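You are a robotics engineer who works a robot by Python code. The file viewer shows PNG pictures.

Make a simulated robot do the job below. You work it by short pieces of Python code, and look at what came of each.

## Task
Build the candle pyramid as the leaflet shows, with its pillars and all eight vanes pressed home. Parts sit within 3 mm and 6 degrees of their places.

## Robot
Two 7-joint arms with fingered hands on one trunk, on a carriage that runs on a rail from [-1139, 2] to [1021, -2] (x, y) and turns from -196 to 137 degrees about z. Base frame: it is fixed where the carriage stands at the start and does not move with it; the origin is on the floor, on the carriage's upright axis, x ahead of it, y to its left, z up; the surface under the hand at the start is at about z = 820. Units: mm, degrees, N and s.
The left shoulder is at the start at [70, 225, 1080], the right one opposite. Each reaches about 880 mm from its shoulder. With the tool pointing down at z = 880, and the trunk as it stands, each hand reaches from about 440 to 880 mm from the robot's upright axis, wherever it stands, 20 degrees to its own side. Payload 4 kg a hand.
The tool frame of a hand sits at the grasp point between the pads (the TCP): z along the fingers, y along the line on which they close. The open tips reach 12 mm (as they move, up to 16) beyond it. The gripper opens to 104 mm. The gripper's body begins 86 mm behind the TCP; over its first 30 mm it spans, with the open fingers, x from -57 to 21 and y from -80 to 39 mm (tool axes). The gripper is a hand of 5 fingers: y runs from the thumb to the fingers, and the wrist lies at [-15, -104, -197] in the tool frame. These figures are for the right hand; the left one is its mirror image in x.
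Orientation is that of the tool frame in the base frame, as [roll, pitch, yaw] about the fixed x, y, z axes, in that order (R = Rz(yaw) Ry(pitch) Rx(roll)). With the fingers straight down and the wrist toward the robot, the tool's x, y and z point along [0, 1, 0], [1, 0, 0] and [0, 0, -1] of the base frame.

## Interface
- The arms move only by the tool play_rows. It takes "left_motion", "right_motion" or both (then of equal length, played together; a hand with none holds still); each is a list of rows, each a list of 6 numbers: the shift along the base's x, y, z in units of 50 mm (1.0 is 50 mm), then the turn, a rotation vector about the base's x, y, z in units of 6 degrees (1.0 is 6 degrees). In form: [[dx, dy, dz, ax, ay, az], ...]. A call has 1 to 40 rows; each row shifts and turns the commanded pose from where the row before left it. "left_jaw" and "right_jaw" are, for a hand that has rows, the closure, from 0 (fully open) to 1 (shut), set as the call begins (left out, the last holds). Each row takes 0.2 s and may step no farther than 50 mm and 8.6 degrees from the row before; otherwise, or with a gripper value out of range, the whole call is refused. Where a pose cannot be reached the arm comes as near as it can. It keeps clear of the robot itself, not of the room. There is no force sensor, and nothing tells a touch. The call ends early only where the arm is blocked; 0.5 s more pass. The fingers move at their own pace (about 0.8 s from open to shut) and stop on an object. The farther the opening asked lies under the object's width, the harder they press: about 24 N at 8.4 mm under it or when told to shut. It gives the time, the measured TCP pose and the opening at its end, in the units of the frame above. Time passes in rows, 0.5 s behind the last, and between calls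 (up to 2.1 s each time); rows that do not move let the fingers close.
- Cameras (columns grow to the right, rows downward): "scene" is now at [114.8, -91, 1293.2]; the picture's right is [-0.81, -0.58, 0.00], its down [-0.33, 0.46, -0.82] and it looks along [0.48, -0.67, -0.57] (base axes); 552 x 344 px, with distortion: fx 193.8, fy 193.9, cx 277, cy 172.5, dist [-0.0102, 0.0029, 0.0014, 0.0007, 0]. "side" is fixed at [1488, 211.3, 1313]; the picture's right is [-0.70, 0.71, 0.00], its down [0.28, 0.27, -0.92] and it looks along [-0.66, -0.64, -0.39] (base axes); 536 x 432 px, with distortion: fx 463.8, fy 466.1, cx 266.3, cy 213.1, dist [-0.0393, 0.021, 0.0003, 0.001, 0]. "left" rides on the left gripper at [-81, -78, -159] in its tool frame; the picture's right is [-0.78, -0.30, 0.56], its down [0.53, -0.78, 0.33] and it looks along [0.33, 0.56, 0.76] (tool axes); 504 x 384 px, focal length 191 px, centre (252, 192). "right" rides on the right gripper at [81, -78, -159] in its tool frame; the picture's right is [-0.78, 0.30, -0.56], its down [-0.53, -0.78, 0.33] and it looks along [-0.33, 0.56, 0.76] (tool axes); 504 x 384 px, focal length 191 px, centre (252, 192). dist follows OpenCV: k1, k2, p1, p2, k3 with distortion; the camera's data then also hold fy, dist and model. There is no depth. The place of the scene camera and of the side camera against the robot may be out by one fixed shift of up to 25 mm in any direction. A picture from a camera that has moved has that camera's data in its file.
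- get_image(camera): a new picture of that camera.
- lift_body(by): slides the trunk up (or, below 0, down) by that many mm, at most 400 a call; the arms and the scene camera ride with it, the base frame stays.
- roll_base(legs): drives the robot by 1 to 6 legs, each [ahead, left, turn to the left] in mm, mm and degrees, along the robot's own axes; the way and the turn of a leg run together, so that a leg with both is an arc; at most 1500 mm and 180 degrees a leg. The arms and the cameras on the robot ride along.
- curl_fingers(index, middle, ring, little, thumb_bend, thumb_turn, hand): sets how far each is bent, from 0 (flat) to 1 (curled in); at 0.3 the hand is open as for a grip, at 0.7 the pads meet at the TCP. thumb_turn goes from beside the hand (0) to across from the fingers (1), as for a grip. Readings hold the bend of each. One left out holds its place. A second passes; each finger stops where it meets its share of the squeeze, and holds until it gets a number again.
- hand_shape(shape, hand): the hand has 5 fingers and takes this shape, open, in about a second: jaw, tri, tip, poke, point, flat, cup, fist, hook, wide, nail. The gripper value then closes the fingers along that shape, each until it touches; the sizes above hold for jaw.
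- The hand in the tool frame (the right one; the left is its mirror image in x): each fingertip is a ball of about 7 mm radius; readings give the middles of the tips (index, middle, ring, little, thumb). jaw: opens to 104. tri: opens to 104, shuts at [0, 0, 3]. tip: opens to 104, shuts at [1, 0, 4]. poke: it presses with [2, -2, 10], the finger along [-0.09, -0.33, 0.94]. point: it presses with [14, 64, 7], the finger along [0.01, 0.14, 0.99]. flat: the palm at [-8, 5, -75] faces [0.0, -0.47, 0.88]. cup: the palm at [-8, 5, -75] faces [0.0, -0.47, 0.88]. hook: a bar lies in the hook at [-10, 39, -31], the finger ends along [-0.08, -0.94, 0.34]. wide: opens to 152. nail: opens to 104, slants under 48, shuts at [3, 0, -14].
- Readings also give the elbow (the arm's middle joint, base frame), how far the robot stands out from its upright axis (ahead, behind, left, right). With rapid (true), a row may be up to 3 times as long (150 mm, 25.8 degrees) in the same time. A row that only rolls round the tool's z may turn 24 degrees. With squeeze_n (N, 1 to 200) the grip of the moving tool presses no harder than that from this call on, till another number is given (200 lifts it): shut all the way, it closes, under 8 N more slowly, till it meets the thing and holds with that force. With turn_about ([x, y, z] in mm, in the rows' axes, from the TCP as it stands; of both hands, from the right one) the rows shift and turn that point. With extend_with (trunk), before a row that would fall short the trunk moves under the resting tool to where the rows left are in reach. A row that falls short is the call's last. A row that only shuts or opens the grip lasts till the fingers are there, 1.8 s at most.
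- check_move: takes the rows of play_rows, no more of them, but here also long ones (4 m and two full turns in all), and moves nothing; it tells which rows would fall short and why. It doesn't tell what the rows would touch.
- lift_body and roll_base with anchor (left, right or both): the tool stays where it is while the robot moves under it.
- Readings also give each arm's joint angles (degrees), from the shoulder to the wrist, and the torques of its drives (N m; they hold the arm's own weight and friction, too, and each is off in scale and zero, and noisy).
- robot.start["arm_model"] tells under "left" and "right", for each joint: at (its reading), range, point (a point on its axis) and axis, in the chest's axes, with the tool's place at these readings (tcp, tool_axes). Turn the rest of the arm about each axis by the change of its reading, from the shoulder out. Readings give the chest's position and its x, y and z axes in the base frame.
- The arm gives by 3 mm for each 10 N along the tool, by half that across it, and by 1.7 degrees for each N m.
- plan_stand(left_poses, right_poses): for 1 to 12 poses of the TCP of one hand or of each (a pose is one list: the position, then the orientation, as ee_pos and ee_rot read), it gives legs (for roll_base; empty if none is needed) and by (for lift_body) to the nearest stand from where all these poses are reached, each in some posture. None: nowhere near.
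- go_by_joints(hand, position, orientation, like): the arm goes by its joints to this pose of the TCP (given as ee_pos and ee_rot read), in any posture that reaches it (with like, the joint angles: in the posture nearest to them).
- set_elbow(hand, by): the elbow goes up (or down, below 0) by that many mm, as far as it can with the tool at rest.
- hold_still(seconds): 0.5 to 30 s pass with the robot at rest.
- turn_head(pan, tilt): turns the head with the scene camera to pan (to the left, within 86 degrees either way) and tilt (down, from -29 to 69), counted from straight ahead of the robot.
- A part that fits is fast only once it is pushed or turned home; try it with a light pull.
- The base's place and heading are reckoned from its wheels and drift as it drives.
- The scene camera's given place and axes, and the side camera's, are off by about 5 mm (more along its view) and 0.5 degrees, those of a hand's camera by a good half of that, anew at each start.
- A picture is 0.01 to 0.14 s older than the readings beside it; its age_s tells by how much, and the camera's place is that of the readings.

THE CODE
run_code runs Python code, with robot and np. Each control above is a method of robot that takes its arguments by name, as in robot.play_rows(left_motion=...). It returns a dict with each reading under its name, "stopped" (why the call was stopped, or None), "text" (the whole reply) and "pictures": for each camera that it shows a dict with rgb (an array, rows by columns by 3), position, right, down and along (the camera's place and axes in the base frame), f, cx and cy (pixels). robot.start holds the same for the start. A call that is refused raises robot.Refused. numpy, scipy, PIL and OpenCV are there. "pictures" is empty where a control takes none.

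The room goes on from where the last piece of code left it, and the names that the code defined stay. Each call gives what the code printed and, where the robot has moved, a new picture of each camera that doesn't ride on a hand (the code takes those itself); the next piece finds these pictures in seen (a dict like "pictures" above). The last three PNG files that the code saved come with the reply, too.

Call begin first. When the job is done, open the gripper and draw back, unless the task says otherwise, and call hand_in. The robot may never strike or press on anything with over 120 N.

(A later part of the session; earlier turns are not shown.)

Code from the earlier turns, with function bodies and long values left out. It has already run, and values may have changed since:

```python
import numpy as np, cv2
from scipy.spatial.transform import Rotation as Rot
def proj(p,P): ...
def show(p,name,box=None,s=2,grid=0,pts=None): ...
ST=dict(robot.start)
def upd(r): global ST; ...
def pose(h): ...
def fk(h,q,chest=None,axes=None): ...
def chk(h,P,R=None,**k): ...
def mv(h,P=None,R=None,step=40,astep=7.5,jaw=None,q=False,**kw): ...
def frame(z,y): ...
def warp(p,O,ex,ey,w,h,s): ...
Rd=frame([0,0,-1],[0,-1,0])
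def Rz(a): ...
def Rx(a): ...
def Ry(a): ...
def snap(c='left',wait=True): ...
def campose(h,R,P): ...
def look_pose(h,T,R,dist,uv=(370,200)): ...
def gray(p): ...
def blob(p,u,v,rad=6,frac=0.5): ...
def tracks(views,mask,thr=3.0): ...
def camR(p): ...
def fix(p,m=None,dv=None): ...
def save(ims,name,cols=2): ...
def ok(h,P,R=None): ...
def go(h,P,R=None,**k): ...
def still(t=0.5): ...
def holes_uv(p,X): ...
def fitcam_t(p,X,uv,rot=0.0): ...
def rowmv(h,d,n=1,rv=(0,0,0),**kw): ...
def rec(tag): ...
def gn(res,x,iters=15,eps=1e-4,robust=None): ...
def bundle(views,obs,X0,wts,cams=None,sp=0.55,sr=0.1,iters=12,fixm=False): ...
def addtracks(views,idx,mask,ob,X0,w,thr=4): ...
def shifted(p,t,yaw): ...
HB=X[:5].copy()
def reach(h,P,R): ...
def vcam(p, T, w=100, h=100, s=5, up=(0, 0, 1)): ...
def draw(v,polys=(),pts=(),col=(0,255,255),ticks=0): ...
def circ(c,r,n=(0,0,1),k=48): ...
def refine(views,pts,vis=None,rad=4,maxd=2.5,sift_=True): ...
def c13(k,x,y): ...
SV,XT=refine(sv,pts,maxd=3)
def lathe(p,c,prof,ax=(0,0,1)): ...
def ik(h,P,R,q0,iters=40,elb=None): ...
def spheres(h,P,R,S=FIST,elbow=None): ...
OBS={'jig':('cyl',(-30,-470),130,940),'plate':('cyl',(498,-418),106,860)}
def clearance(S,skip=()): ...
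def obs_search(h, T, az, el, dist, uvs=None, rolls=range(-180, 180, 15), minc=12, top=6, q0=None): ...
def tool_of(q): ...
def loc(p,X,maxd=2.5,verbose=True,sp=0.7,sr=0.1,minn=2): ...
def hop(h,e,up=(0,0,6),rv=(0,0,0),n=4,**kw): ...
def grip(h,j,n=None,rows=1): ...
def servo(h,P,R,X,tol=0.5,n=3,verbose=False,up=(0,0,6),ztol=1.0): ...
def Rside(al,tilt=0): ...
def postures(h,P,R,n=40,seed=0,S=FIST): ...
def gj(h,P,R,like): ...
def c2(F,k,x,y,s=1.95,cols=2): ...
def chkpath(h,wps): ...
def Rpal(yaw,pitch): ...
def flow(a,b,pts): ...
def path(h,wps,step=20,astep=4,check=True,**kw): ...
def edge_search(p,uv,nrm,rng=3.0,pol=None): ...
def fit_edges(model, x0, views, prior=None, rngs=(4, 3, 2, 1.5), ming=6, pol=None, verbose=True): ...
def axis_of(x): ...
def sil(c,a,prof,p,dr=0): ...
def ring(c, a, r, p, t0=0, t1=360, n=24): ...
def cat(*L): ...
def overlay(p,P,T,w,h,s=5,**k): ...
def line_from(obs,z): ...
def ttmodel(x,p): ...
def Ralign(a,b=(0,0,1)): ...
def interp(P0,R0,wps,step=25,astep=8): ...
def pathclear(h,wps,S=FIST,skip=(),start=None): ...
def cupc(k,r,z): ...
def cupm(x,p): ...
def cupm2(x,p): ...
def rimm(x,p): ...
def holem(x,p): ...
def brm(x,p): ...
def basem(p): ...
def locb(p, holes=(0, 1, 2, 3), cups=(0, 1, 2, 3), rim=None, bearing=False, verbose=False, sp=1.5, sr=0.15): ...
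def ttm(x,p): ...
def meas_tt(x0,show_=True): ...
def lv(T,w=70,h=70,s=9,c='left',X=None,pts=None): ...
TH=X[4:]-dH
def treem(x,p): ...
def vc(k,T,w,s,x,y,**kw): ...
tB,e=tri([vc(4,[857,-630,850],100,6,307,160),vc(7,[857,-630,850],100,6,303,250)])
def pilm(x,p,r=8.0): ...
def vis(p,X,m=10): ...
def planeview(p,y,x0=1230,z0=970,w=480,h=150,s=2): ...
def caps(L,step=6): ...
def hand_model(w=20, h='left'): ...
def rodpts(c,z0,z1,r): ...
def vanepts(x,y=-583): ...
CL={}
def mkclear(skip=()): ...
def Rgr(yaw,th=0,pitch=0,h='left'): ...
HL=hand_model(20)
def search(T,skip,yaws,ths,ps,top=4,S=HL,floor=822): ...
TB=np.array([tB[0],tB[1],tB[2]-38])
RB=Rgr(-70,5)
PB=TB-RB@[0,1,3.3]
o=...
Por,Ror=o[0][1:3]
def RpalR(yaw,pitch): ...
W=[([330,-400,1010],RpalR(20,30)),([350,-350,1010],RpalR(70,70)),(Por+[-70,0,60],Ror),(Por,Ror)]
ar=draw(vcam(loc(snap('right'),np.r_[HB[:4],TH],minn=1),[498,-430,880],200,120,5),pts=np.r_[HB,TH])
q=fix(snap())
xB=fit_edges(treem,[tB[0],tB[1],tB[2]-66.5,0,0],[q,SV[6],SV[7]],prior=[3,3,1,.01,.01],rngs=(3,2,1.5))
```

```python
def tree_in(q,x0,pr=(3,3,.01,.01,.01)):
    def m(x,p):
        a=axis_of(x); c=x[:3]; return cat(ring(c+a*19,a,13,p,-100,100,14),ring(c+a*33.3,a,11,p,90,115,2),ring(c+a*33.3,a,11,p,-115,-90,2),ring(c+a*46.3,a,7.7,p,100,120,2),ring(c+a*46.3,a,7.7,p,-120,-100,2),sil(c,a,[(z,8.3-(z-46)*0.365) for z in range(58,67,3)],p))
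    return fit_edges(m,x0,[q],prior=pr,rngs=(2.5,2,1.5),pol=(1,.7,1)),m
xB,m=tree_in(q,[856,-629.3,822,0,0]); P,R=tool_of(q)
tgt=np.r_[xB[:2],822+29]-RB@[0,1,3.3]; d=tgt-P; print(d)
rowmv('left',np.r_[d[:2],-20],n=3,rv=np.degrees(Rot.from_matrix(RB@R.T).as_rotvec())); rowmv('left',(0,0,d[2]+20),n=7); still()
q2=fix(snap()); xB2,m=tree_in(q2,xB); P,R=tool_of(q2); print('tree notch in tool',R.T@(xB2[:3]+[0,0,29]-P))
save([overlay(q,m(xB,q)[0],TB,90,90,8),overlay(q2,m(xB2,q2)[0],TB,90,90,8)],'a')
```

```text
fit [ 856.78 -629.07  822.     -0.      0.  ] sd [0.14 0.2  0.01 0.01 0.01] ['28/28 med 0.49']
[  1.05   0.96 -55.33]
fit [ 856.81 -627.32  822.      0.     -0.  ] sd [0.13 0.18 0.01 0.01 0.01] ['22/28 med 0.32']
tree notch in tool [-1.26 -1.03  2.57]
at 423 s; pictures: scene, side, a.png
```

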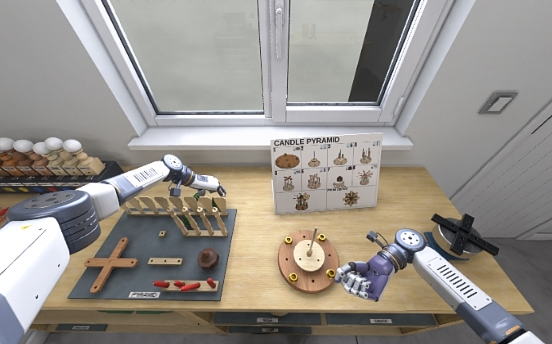

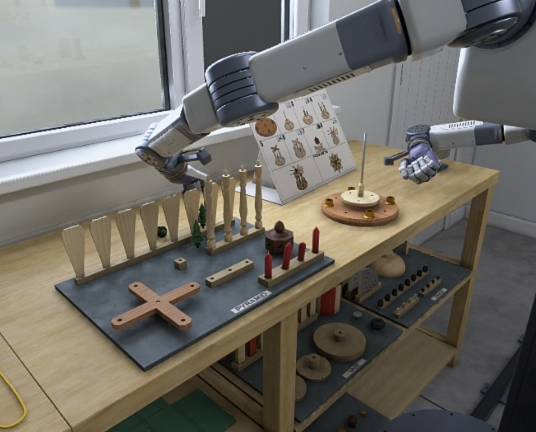

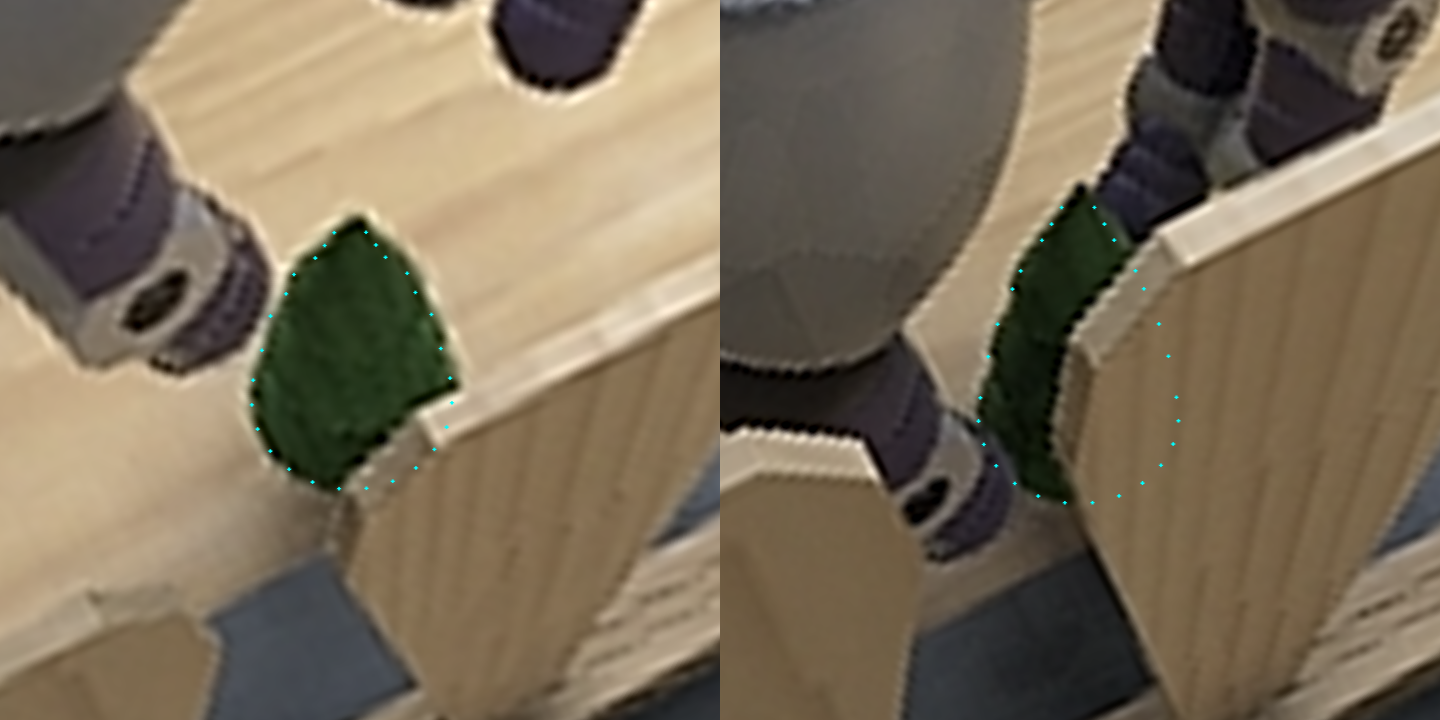

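```python
rowmv('left',RB@[-0.6,-0.9,0],n=2)
def tips(h='left'): return [ST[h+'_fingertips'][i] for i in (0,1,4)]
grip('left',1.0,7); still(); print(tips(),ST['left_finger_gap']); a0=snap()
rowmv('left',(0,0,20),n=5); a1=snap(); print(tips())
rowmv('left',(0,0,60),n=6); still(); a2=snap(); print(tips())
still(3); a3=snap(); print(tips())
save([show(x,None,(200,170,320,280),s=7) for x in (a0,a1,a2,a3)],'a')
```

```text
gap 16.7 tips [[-9.2, 17.2, 4.4], [8.4, 16.6, 4.0], [25.3, -7.1, -60.2], [36.0, -7.8, -66.0], [-0.5, -15.2, 3.2]]
[[-9.2, 17.2, 4.4], [7.9, 16.2, 4.3], [-0.5, -15.2, 3.2]] 16.5
[[-9.3, 15.7, 3.1], [7.9, 16.2, 4.3], [0.1, -16.2, 3.2]]
[[-9.3, 15.7, 3.1], [7.9, 16.2, 4.3], [0.1, -16.2, 3.2]]
[[-9.3, 15.7, 3.1], [8.5, 14.8, 4.3], [0.1, -16.2, 3.2]]
at 433 s; pictures: scene, side, a.png
```

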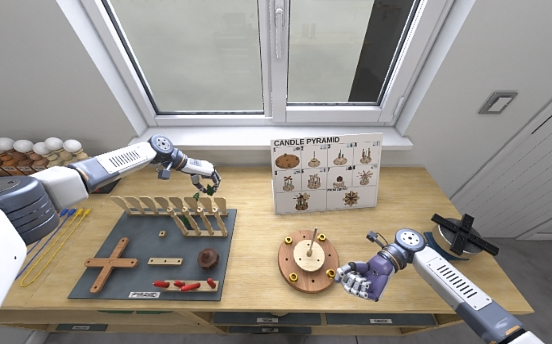

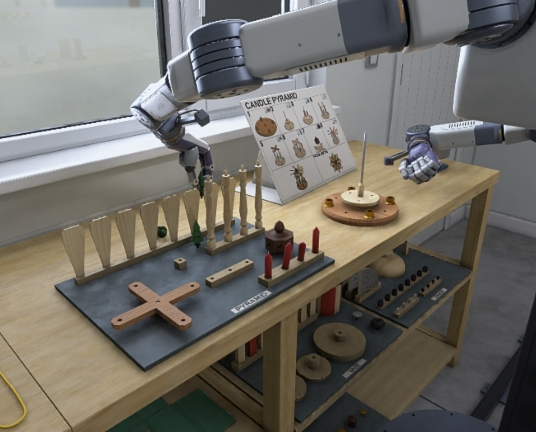

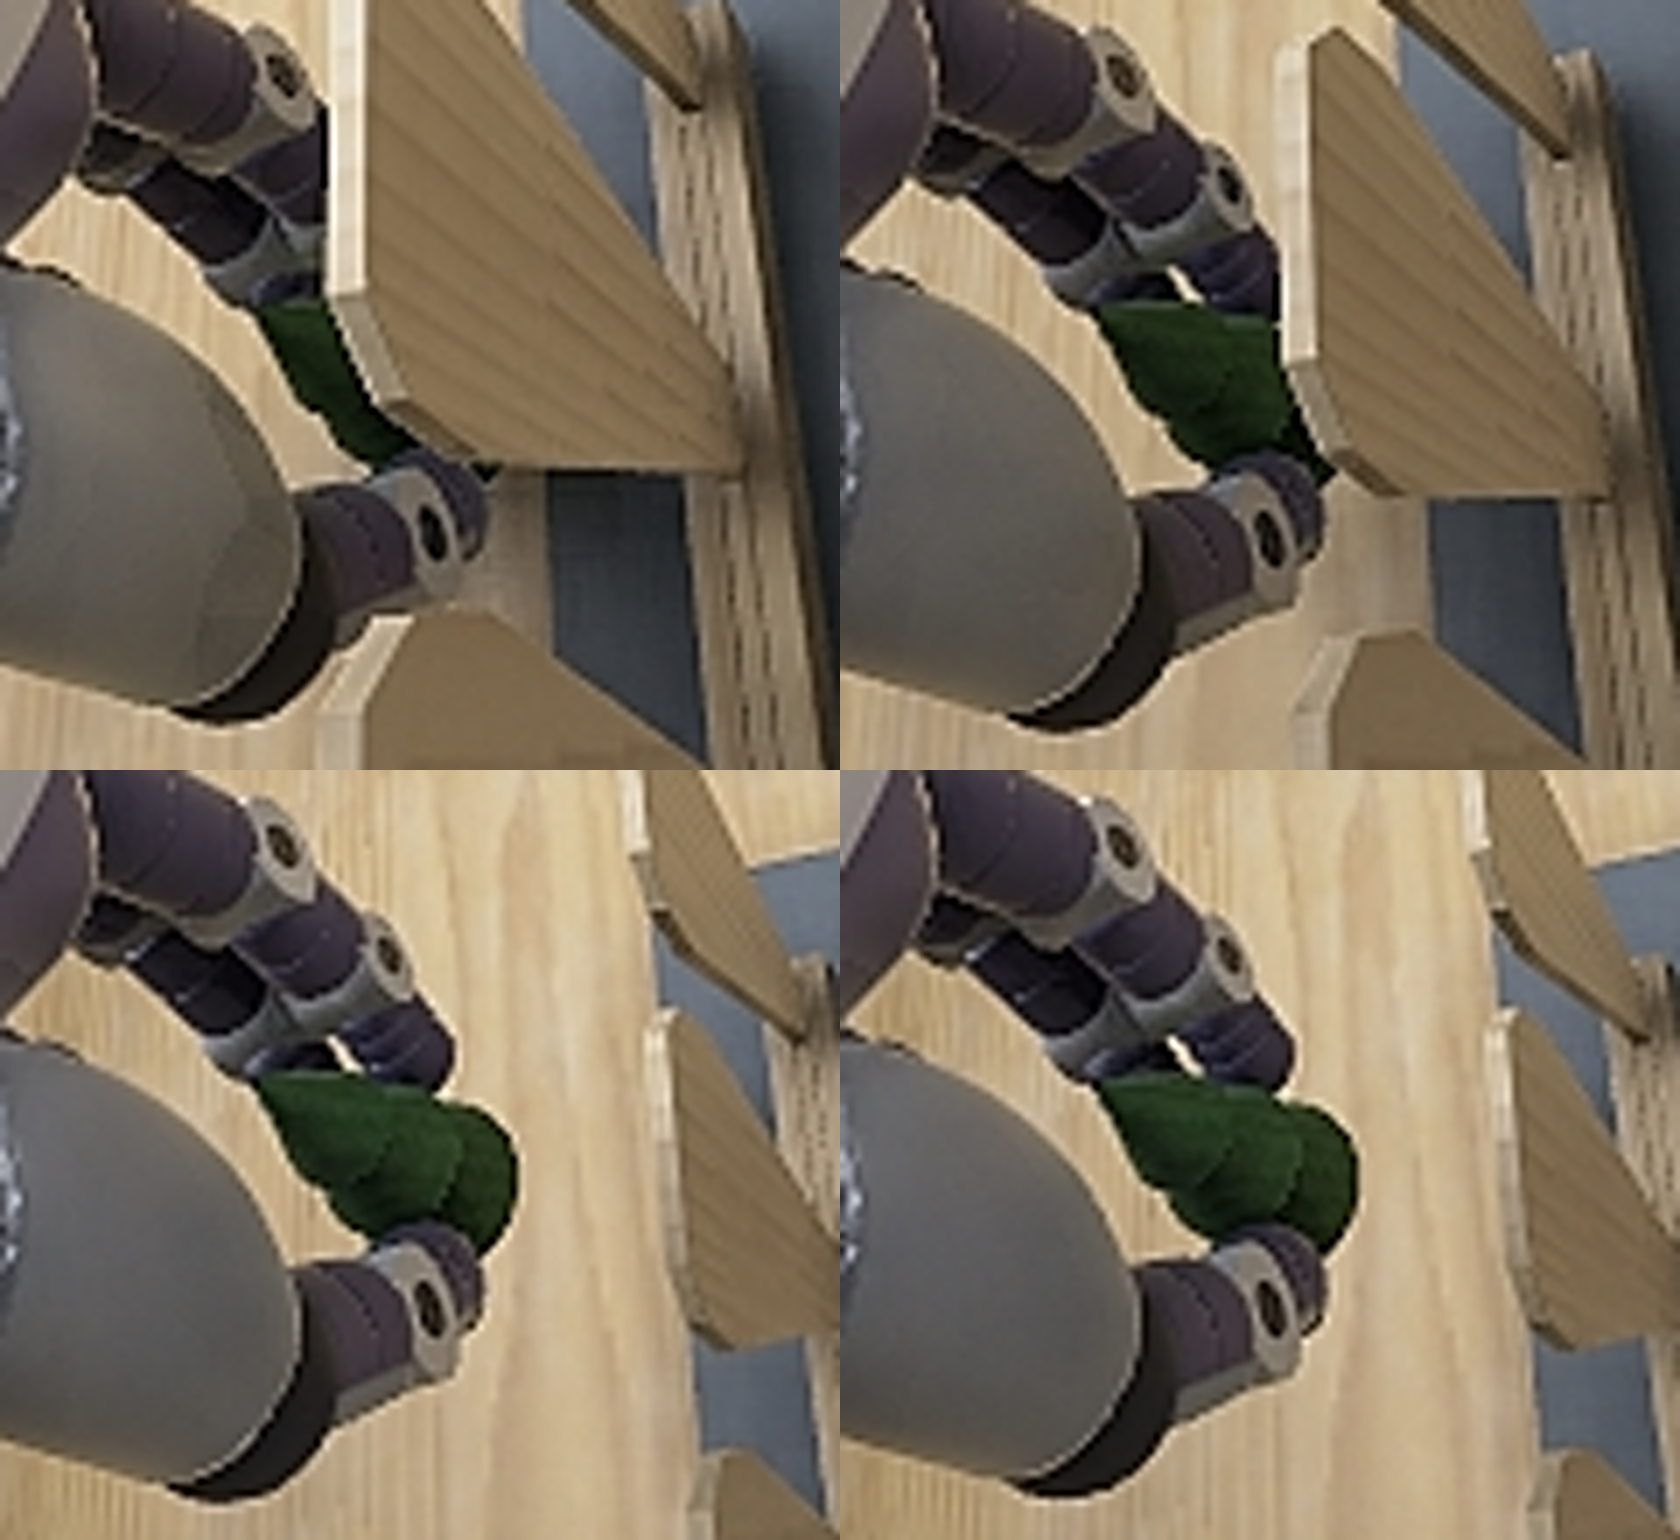

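```python
def fineclear(h,wps,S,skip=(),floor=822):
    f=mkclear(skip); P0,R0=pose(h); out=[(f(S,P,R,floor),P.round().tolist()) for P,R in interp(P0,R0,wps,step=6,astep=3)]
    return min(out,key=lambda o:o[0][0])
CL.pop('treeB'); OBS.pop('lefthand')
Ri=Rgr(-78,5); H=TH[2]; Pi=H+[0,0,15+29]-Ri@[0,0,3.5]
W=[([PB[0],PB[1],1075],RB),([700,-520,1075],RB),([600,-490,1000],Ri),([510,-485,950],Ri),(Pi+[0,-6,15],Ri),(Pi,Ri)]
print(fineclear('left',W,hand_model(16)),pathclear('left',W,skip=['tt','disc','pillars','vanes']))
path('left',W,step=25); still()
qL=loc(snap(),np.r_[HB[:4],TH],minn=1,maxd=3.5,sp=1.5); qR=loc(snap('right'),np.r_[HB[1:3],TH[1:]],minn=1,maxd=6,sp=2.5)
save([draw(vcam(qL,H+[0,0,30],140,120,7),pts=np.r_[HB,TH],ticks=50),draw(vcam(qR,H+[0,0,30],120,120,7),[np.array([H,H+[0,0,90]])],pts=np.r_[HB,TH],ticks=50)],'a')
```

```text
((17.7, 'shaft', [-0.0, -17.0, 2.0]), [497.0, -450.0, 912.0]) (59.3, 'plate', 1, array([ 497., -450.,  912.]))
left at [ 496.4 -452.2  912.8] err [-0.11 -1.72  0.72] q [80.7, 13.4, -115.2, 90.2, 84.8, -25.8, 1.0] elbow [882.6, -400.5, 1254.3] tips [[-9.3, 15.7, 3.1], [8.5, 14.8, 4.3], [0.1, -16.2, 3.2]]
loc n 5 dv [ 0.12 -0.74  0.26 -0.01 -0.04  0.08] res [0.04 0.09 0.15 0.09 0.1 ]
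loc n 2 dv [ 1.68 -1.1   3.14 -0.03 -0.   -0.01] res [0.04 0.03]
at 439 s; pictures: scene, side, a.png
```

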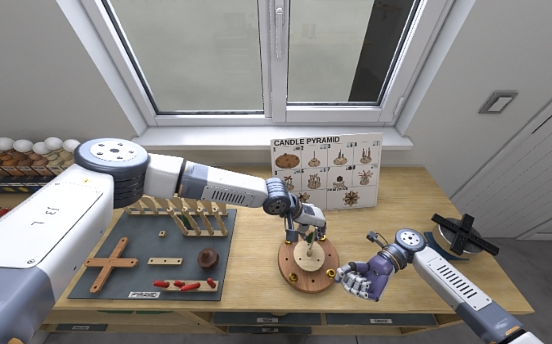

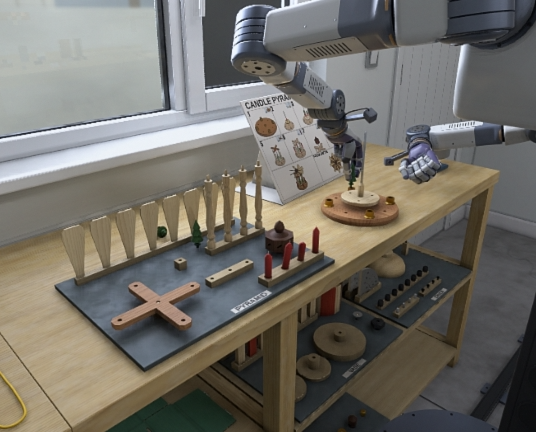

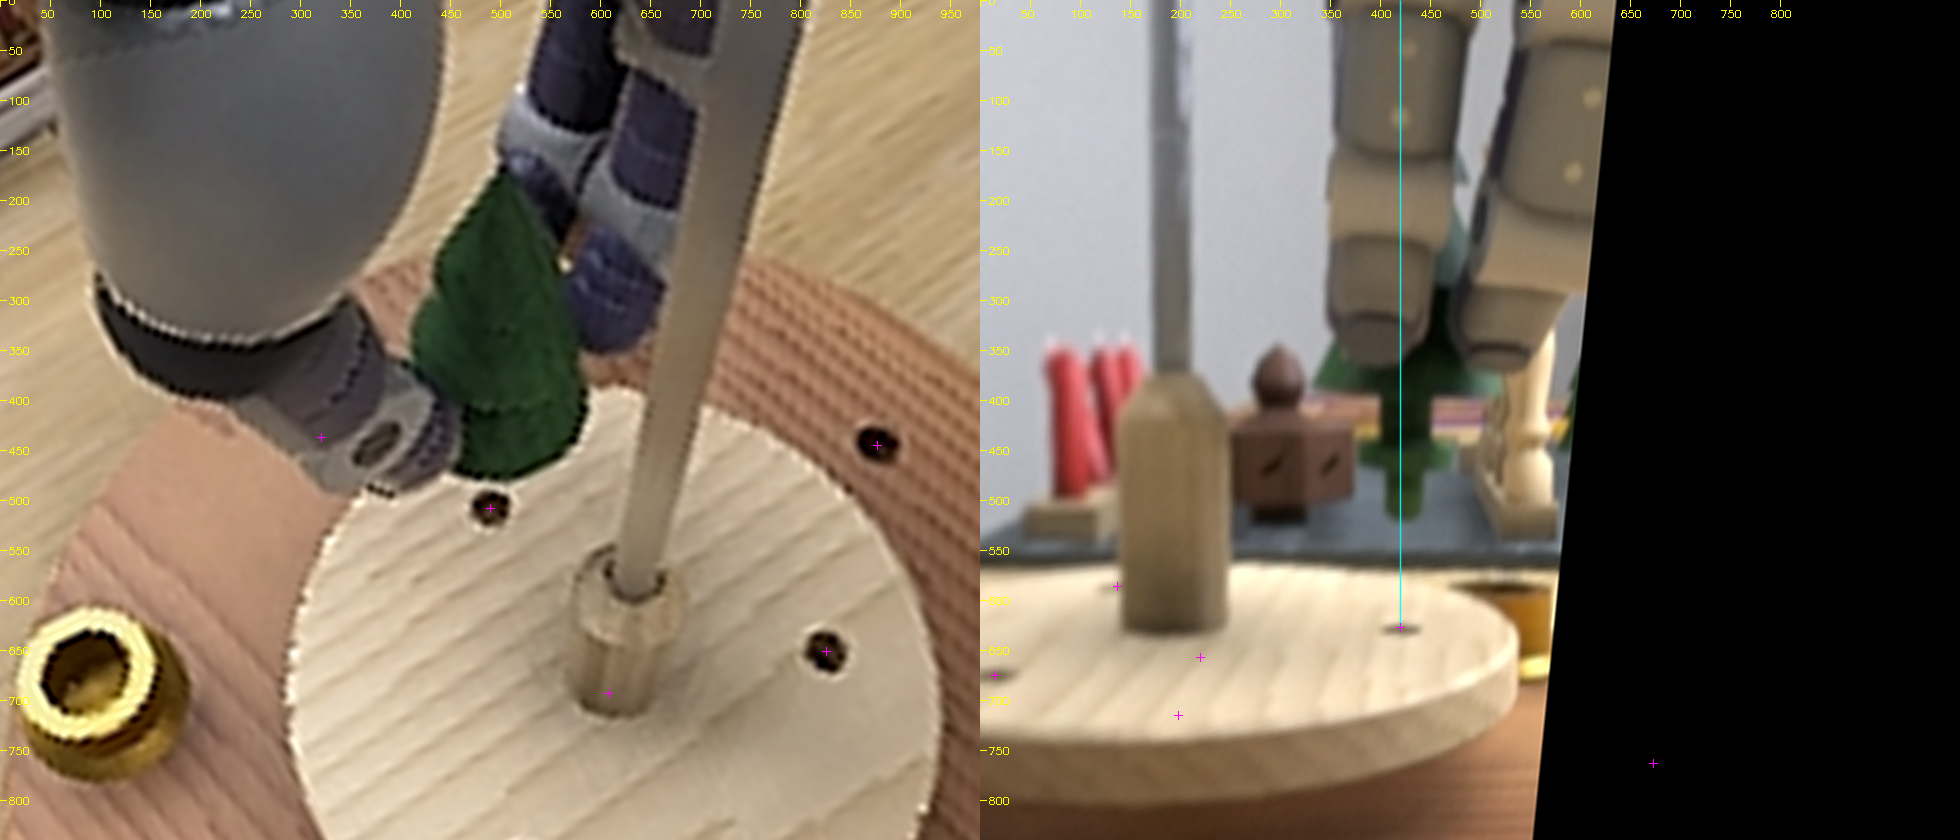

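```python
def treem2(x,p):
    a=axis_of(x); c=x[:3]; el=np.degrees(np.arcsin((p['position']-c)@a/np.linalg.norm(p['position']-c)))
    if el<25:
        return cat(sil(c,a,[(z,2.9) for z in(1.5,2.5,3.5,4.5,5.5)]+[(z,3.6) for z in(13.5,15,16.5)]+[(9,6.6)],p),ring(c,a,2.9,p,-30,30,3),ring(c+8*a,a,6.6,p,45,70,2),ring(c+8*a,a,6.6,p,-70,-45,2))
    return cat(ring(c+a*19,a,13,p,-100,100,14),ring(c+a*33.3,a,11,p,95,115,2),ring(c+a*33.3,a,11,p,-115,-95,2),ring(c+a*46.3,a,7.7,p,100,120,2),ring(c+a*46.3,a,7.7,p,-120,-100,2),sil(c,a,[(z,8.3-(z-46)*0.365) for z in range(55,67,3)],p))
def meas_tree(x0,H,LM,show_=True,rngs=(3,2,1.5)):
    qL=loc(snap(),LM,minn=1,maxd=3,sp=1.5,verbose=show_); qR=loc(snap('right'),LM,minn=1,maxd=6,sp=2.5,verbose=show_)
    x=fit_edges(treem2,x0,[qL,qR],prior=[3,3,3,5,5],rngs=rngs,pol=(1,.6,1)); print('peg - hole',x[:3]-H,'tilt',x[3:])
    if show_: save([overlay(p,np.r_[treem2(x,p)[0],[H]],H+[0,0,22],80,80,11) for p in(qL,qR)],'a')
    return x
LM=np.r_[HB[:4],TH]
x=meas_tree(np.r_[H+[0,-.5,15.5],0,-1],H,np.r_[HB[[1,2,3]],TH[1:]])
```

```text
loc n 4 dv [ 0.25 -0.69  0.22 -0.01 -0.02  0.09] res [0.04 0.09 0.1  0.13]
loc n 2 dv [ 1.42 -1.19  3.21 -0.03 -0.   -0.01] res [0.04 0.03]
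fit [ 494.56 -450.94  880.59    1.89    0.1 ] sd [0.27 0.07 0.09 0.45 0.32] ['27/30 med 0.49', '25/25 med 0.28']
peg - hole [-1.89 -0.76 15.99] tilt [1.89 0.1 ]
at 439 s; pictures: a.png
```

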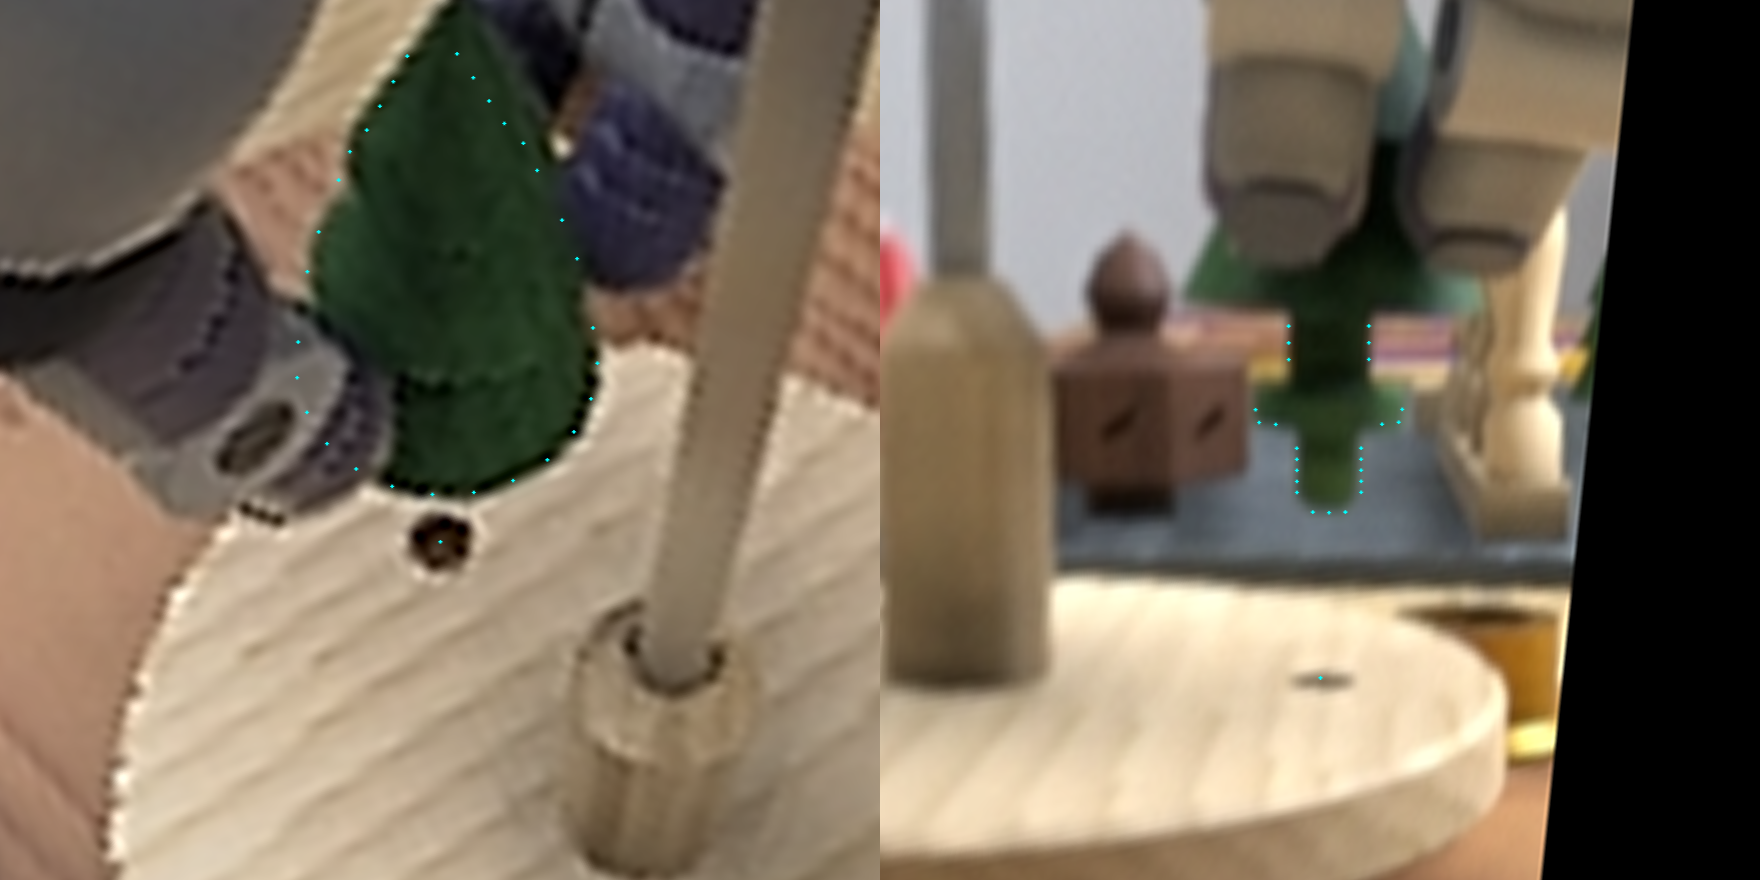

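```python
def handocc(h,w=None,P=None,R=None):
    if P is None: P,R=pose(h)
    t=np.array(ST[h+'_fingertips']); w=(t[0,1]+t[1,1])/4-t[4,1]/2-0.5 if w is None else w
    S=hand_model(w,h); S=S[np.linalg.norm(S[:,:3]-[-81 if h=='left' else 81,-78,-159],axis=1)>50]
    return np.c_[P+S[:,:3]@R.T,S[:,3]]
def occluded(p,P,O,m=1.2):
    d=P-p['position']; L=np.linalg.norm(d,axis=1); d=d/L[:,None]; c=O[:,:3]-p['position']; t=d@c.T
    perp=np.sqrt(np.clip((c*c).sum(1)[None]-t*t,0,None))
    return ((perp<O[:,3]+m)&(t<L[:,None]+2)&(t>0)).any(1)
def chroma(p,kind):
    q=dict(p); f=p['rgb'].astype(np.float32); r,g,b=f[...,0],f[...,1],f[...,2]
    c={'green':(g-r)/(g+r+20)*400,'red':(r-g)/(g+r+20)*300}[kind]
    q['_f']=np.dstack([c,c*0,c*0]); return q
def fit_edges(model,x0,views,prior=None,rngs=(4,3,2,1.5),ming=6,pol=None,verbose=True,occ=None,ret=None):
    x=np.array(x0,float); x0=x.copy(); pr=np.array(prior,float) if prior is not None else np.full(len(x),1e3)
    for rg in rngs:
        D=[]
        for p in views:
            P,Po,Pt=model(x,p); uv=proj(p,P); tn=proj(p,Pt)-uv; n=np.c_[-tn[:,1],tn[:,0]]; n/=np.linalg.norm(n,axis=1)[:,None]+1e-12
            n*=np.sign(((proj(p,Po)-uv)*n).sum(1))[:,None]
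            off,g=edge_search(p,uv,n,rg,p.get('pol',pol)); H,W=p['rgb'].shape[:2]
            good=(g>ming)&(uv[:,0]>3)&(uv[:,0]<W-4)&(uv[:,1]>3)&(uv[:,1]<H-4)&((P-p['position'])@p['along']>10)
            if occ is not None: good&=~occluded(p,P,occ)
            D.append((uv+n*off[:,None],n,good))
        def res(y): return np.r_[np.concatenate([np.nan_to_num(((proj(p,model(y,p)[0])-d[0])*d[1]).sum(1)*d[2])/0.3 for p,d in zip(views,D)]),(y-x0)/pr]
        x,r,sd=gn(res,x,iters=6,robust=1.5)
    k=0;o=[]
    for d in D: rr=np.abs(r[k:k+len(d[2])][d[2]])*0.3; k+=len(d[2]); o.append('%d/%d med %.2f'%(d[2].sum(),len(d[2]),np.median(rr) if len(rr) else -1))
    if verbose: print('fit',x,'sd',sd,o)
    global GOOD; GOOD=[d[2] for d in D]
    return x
def treem2(x,p):
    a=axis_of(x); c=x[:3]; el=np.degrees(np.arcsin((p['position']-c)@a/np.linalg.norm(p['position']-c))); dr=x[5] if len(x)>5 and el>=25 else 0
    if el<25:
        return cat(sil(c,a,[(z,2.9) for z in(1.5,2.5,3.5,4.5,5.5)]+[(z,3.6) for z in(13.5,15,16.5)]+[(9,6.6)],p),ring(c,a,2.9,p,-30,30,3),ring(c+8*a,a,6.6,p,45,70,2),ring(c+8*a,a,6.6,p,-70,-45,2))
    return cat(ring(c+a*18.7,a,13+dr,p,-100,100,20),ring(c+a*33.3,a,10.8+dr,p,90,115,3),ring(c+a*33.3,a,10.8+dr,p,-115,-90,3),ring(c+a*47,a,7.7+dr,p,95,120,3),ring(c+a*47,a,7.7+dr,p,-120,-95,3),sil(c,a,[(z,(68-z)*0.43+dr) for z in range(55,67,2)],p))
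def meas_tree(x0,H,LM,show_=True,rngs=(3,2,1.5),hand='left'):
    qL=loc(snap(),LM,minn=1,maxd=3,sp=1.5,verbose=show_); qR=loc(snap('right'),LM,minn=1,maxd=6,sp=2.5,verbose=show_)
    O=handocc(hand,None,*tool_of(qL if hand=='left' else qR))
    x=fit_edges(treem2,np.r_[x0[:5],0],[chroma(qL,'green'),chroma(qR,'green')],prior=[3,3,3,5,5,.5],rngs=rngs,pol=(-1,0,0),occ=O); print('peg - hole',x[:3]-H,'tilt',x[3:5])
    if show_: save([overlay(p,np.r_[treem2(x,p)[0][g],[H]],H+[0,0,25],80,85,11) for p,g in zip((qL,qR),GOOD)],'a')
    return x
LM=np.r_[HB[[1,2,3]],TH[1:]]
x=meas_tree(np.r_[H+[-1,-.7,16],0,0],H,LM)
```

```text
loc n 4 dv [ 0.25 -0.69  0.23 -0.01 -0.02  0.09] res [0.04 0.09 0.1  0.13]
loc n 3 dv [ 1.09 -1.15  3.32 -0.04  0.   -0.07] res [0.04 8.22 0.05]
fit [ 494.54 -451.49  881.21    0.93    1.56    0.33] sd [0.33 0.07 0.09 0.51 0.31 0.07] ['35/44 med 0.35', '24/25 med 0.47']
peg - hole [-1.9  -1.31 16.62] tilt [0.93 1.56]
at 439 s; pictures: a.png
```

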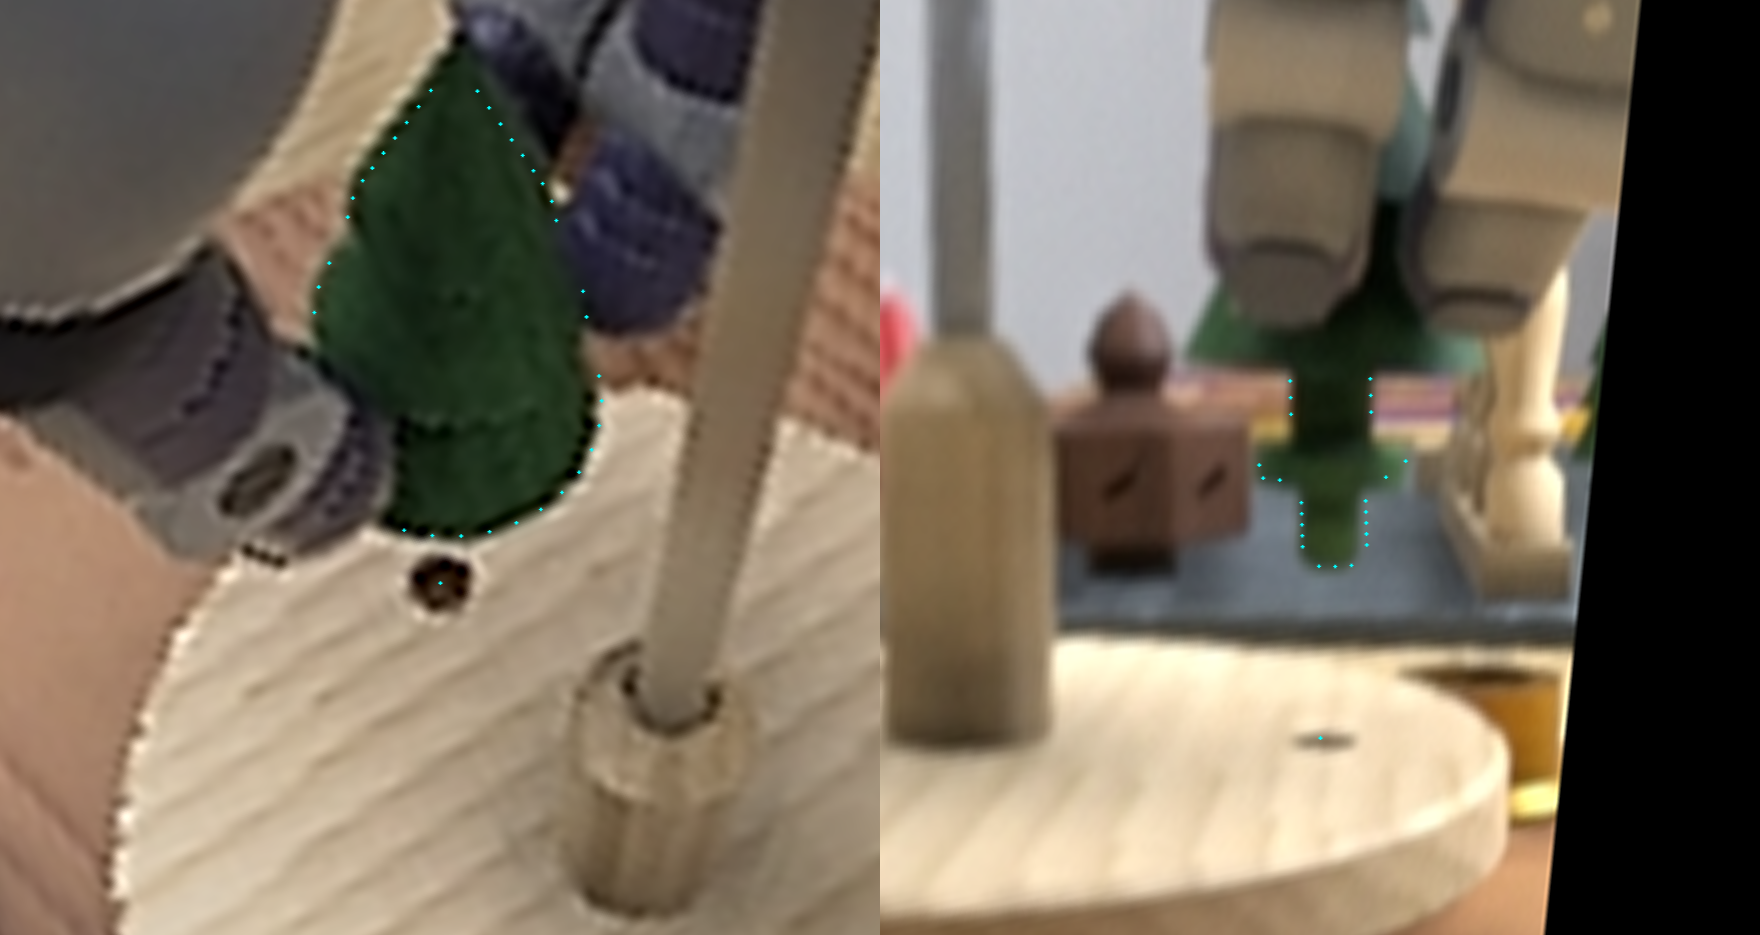

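```python
def meas_tree(x0,H,LM,show_=True,rngs=(3,2,1.5),hand='left',LMR=None):
    qL=loc(snap(),LM,minn=1,maxd=3,sp=1.5,verbose=show_); qR=loc(snap('right'),LM if LMR is None else LMR,minn=1,maxd=6,sp=2.5,verbose=show_)
    O=handocc(hand,None,*tool_of(qL if hand=='left' else qR))
    vs=[qL,qR]; k=0 if hand=='left' else 1; vs[k]=chroma(vs[k],'green'); vs[k]['pol']=(-1,0,0)
    x=fit_edges(treem2,np.r_[x0[:5],0],vs,prior=[3,3,3,5,5,.5],rngs=rngs,pol=(1,.6,1),occ=O); print('peg - hole',x[:3]-H,'tilt',x[3:5])
    if show_: save([overlay(p,np.r_[treem2(x,p)[0][g],[H]],H+[0,0,20],80,80,11) for p,g in zip((qL,qR),GOOD)],'a')
    return x
d=np.array([1.8,0.75,-13]); rowmv('left',[d[0],d[1],-3],n=2); rowmv('left',[0,0,-10],n=5); still()
LMR=np.r_[HB[[2]],TH[1:2]]
x=meas_tree(np.r_[x[:3]+d,x[3:5]],H,np.r_[HB[[1,2,3]],TH[:2]],LMR=np.r_[HB[[2]],TH[1:]])
```

```text
loc n 5 dv [-1.64 -0.23  0.04 -0.02 -0.05  0.02] res [0.18 0.01 0.06 0.13 0.08]
loc n 2 dv [ 1.74 -1.1   3.04 -0.04  0.   -0.01] res [0.05 0.04]
fit [ 498.58 -449.35  867.94   -2.12   -0.42    0.02] sd [0.25 0.07 0.11 0.43 0.3  0.06] ['36/44 med 0.15', '24/25 med 0.40']
peg - hole [2.14 0.84 3.35] tilt [-2.12 -0.42]
at 442 s; pictures: scene, side, a.png
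```

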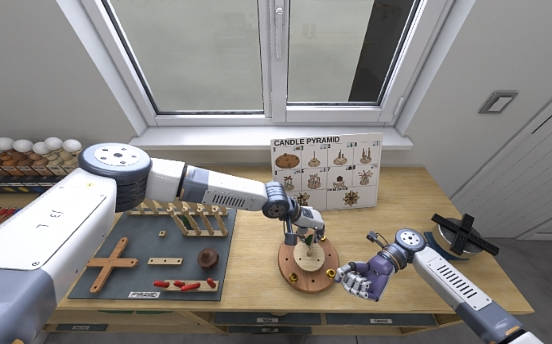

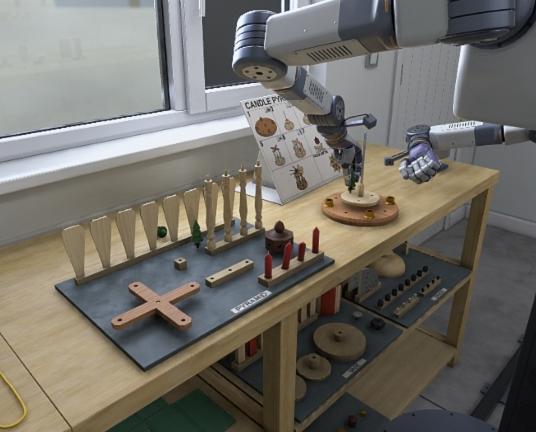

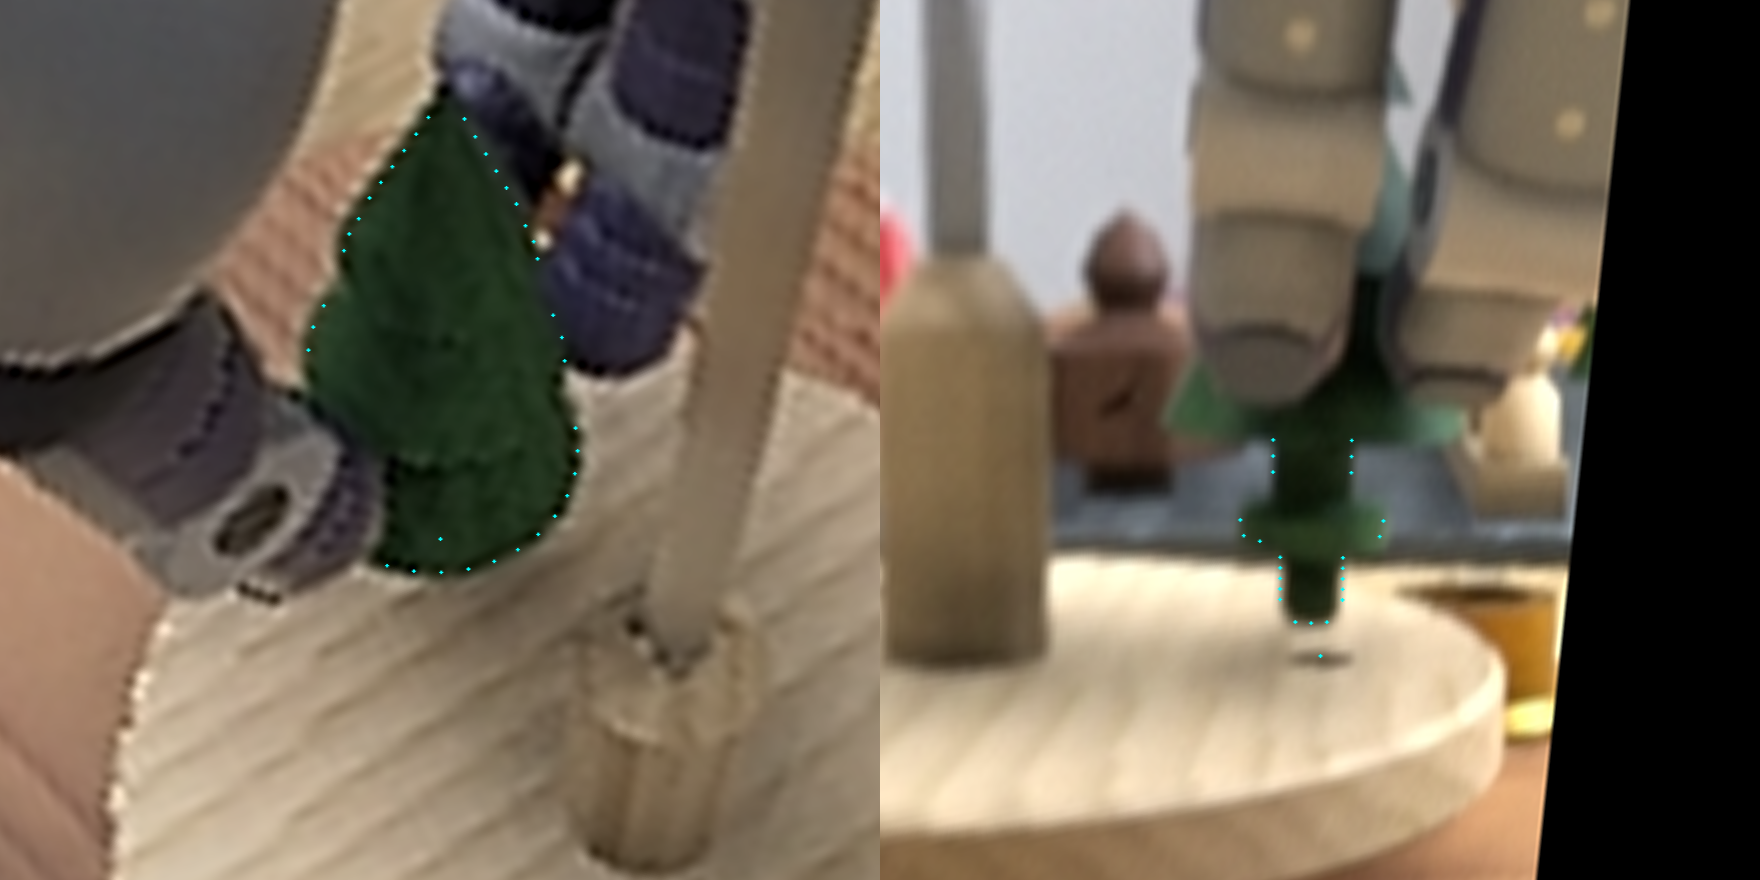

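```python
def align_tree(x,H,LM,LMR,n=4,hand='left',gap=3):
    for i in range(n):
        e=x[:3]-H-[0,0,gap]
        if np.linalg.norm(e[:2])<0.4: break
        d=-e*np.array([0.8,0.9,0.7]); hop(hand,d,up=(0,0,5))
        x=meas_tree(np.r_[x[:3]+d,x[3:5]],H,LM,show_=False,LMR=LMR,hand=hand)
    return meas_tree(x,H,LM,LMR=LMR,hand=hand)
LM=np.r_[HB[[1,2,3]],TH[:2]]; LMR=np.r_[HB[[2]],TH[1:]]
x=align_tree(x,H,LM,LMR)
```

```text
fit [ 497.16 -449.92  868.02   -2.03   -0.16    0.09] sd [0.26 0.07 0.11 0.43 0.3  0.06] ['36/44 med 0.19', '24/25 med 0.32']
peg - hole [0.71 0.26 3.43] tilt [-2.03 -0.16]
fit [ 496.65 -449.78  867.63   -3.16   -0.97    0.03] sd [0.25 0.07 0.12 0.43 0.29 0.06] ['36/44 med 0.15', '24/25 med 0.37']
peg - hole [0.21 0.4  3.04] tilt [-3.16 -0.97]
fit [ 496.11 -450.63  867.87   -3.19   -0.89    0.04] sd [0.25 0.07 0.13 0.43 0.3  0.06] ['36/44 med 0.17', '24/25 med 0.42']
peg - hole [-0.34 -0.45  3.28] tilt [-3.19 -0.89]
fit [ 496.18 -449.5   867.68   -2.92   -0.45    0.08] sd [0.26 0.07 0.12 0.44 0.31 0.06] ['35/44 med 0.17', '24/25 med 0.44']
peg - hole [-0.27  0.69  3.09] tilt [-2.92 -0.45]
loc n 5 dv [-0.82  0.16 -2.22  0.03 -0.06 -0.07] res [0.1  0.05 0.03 0.1  0.04]
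loc n 2 dv [ 1.3  -1.25  3.16 -0.03  0.   -0.01] res [0.04 0.04]
fit [ 496.24 -449.44  867.66   -3.16   -0.69    0.05] sd [0.27 0.07 0.13 0.44 0.31 0.06] ['35/44 med 0.17', '24/25 med 0.45']
peg - hole [-0.2   0.75  3.06] tilt [-3.16 -0.69]
at 448 s; pictures: scene, side, a.png
```

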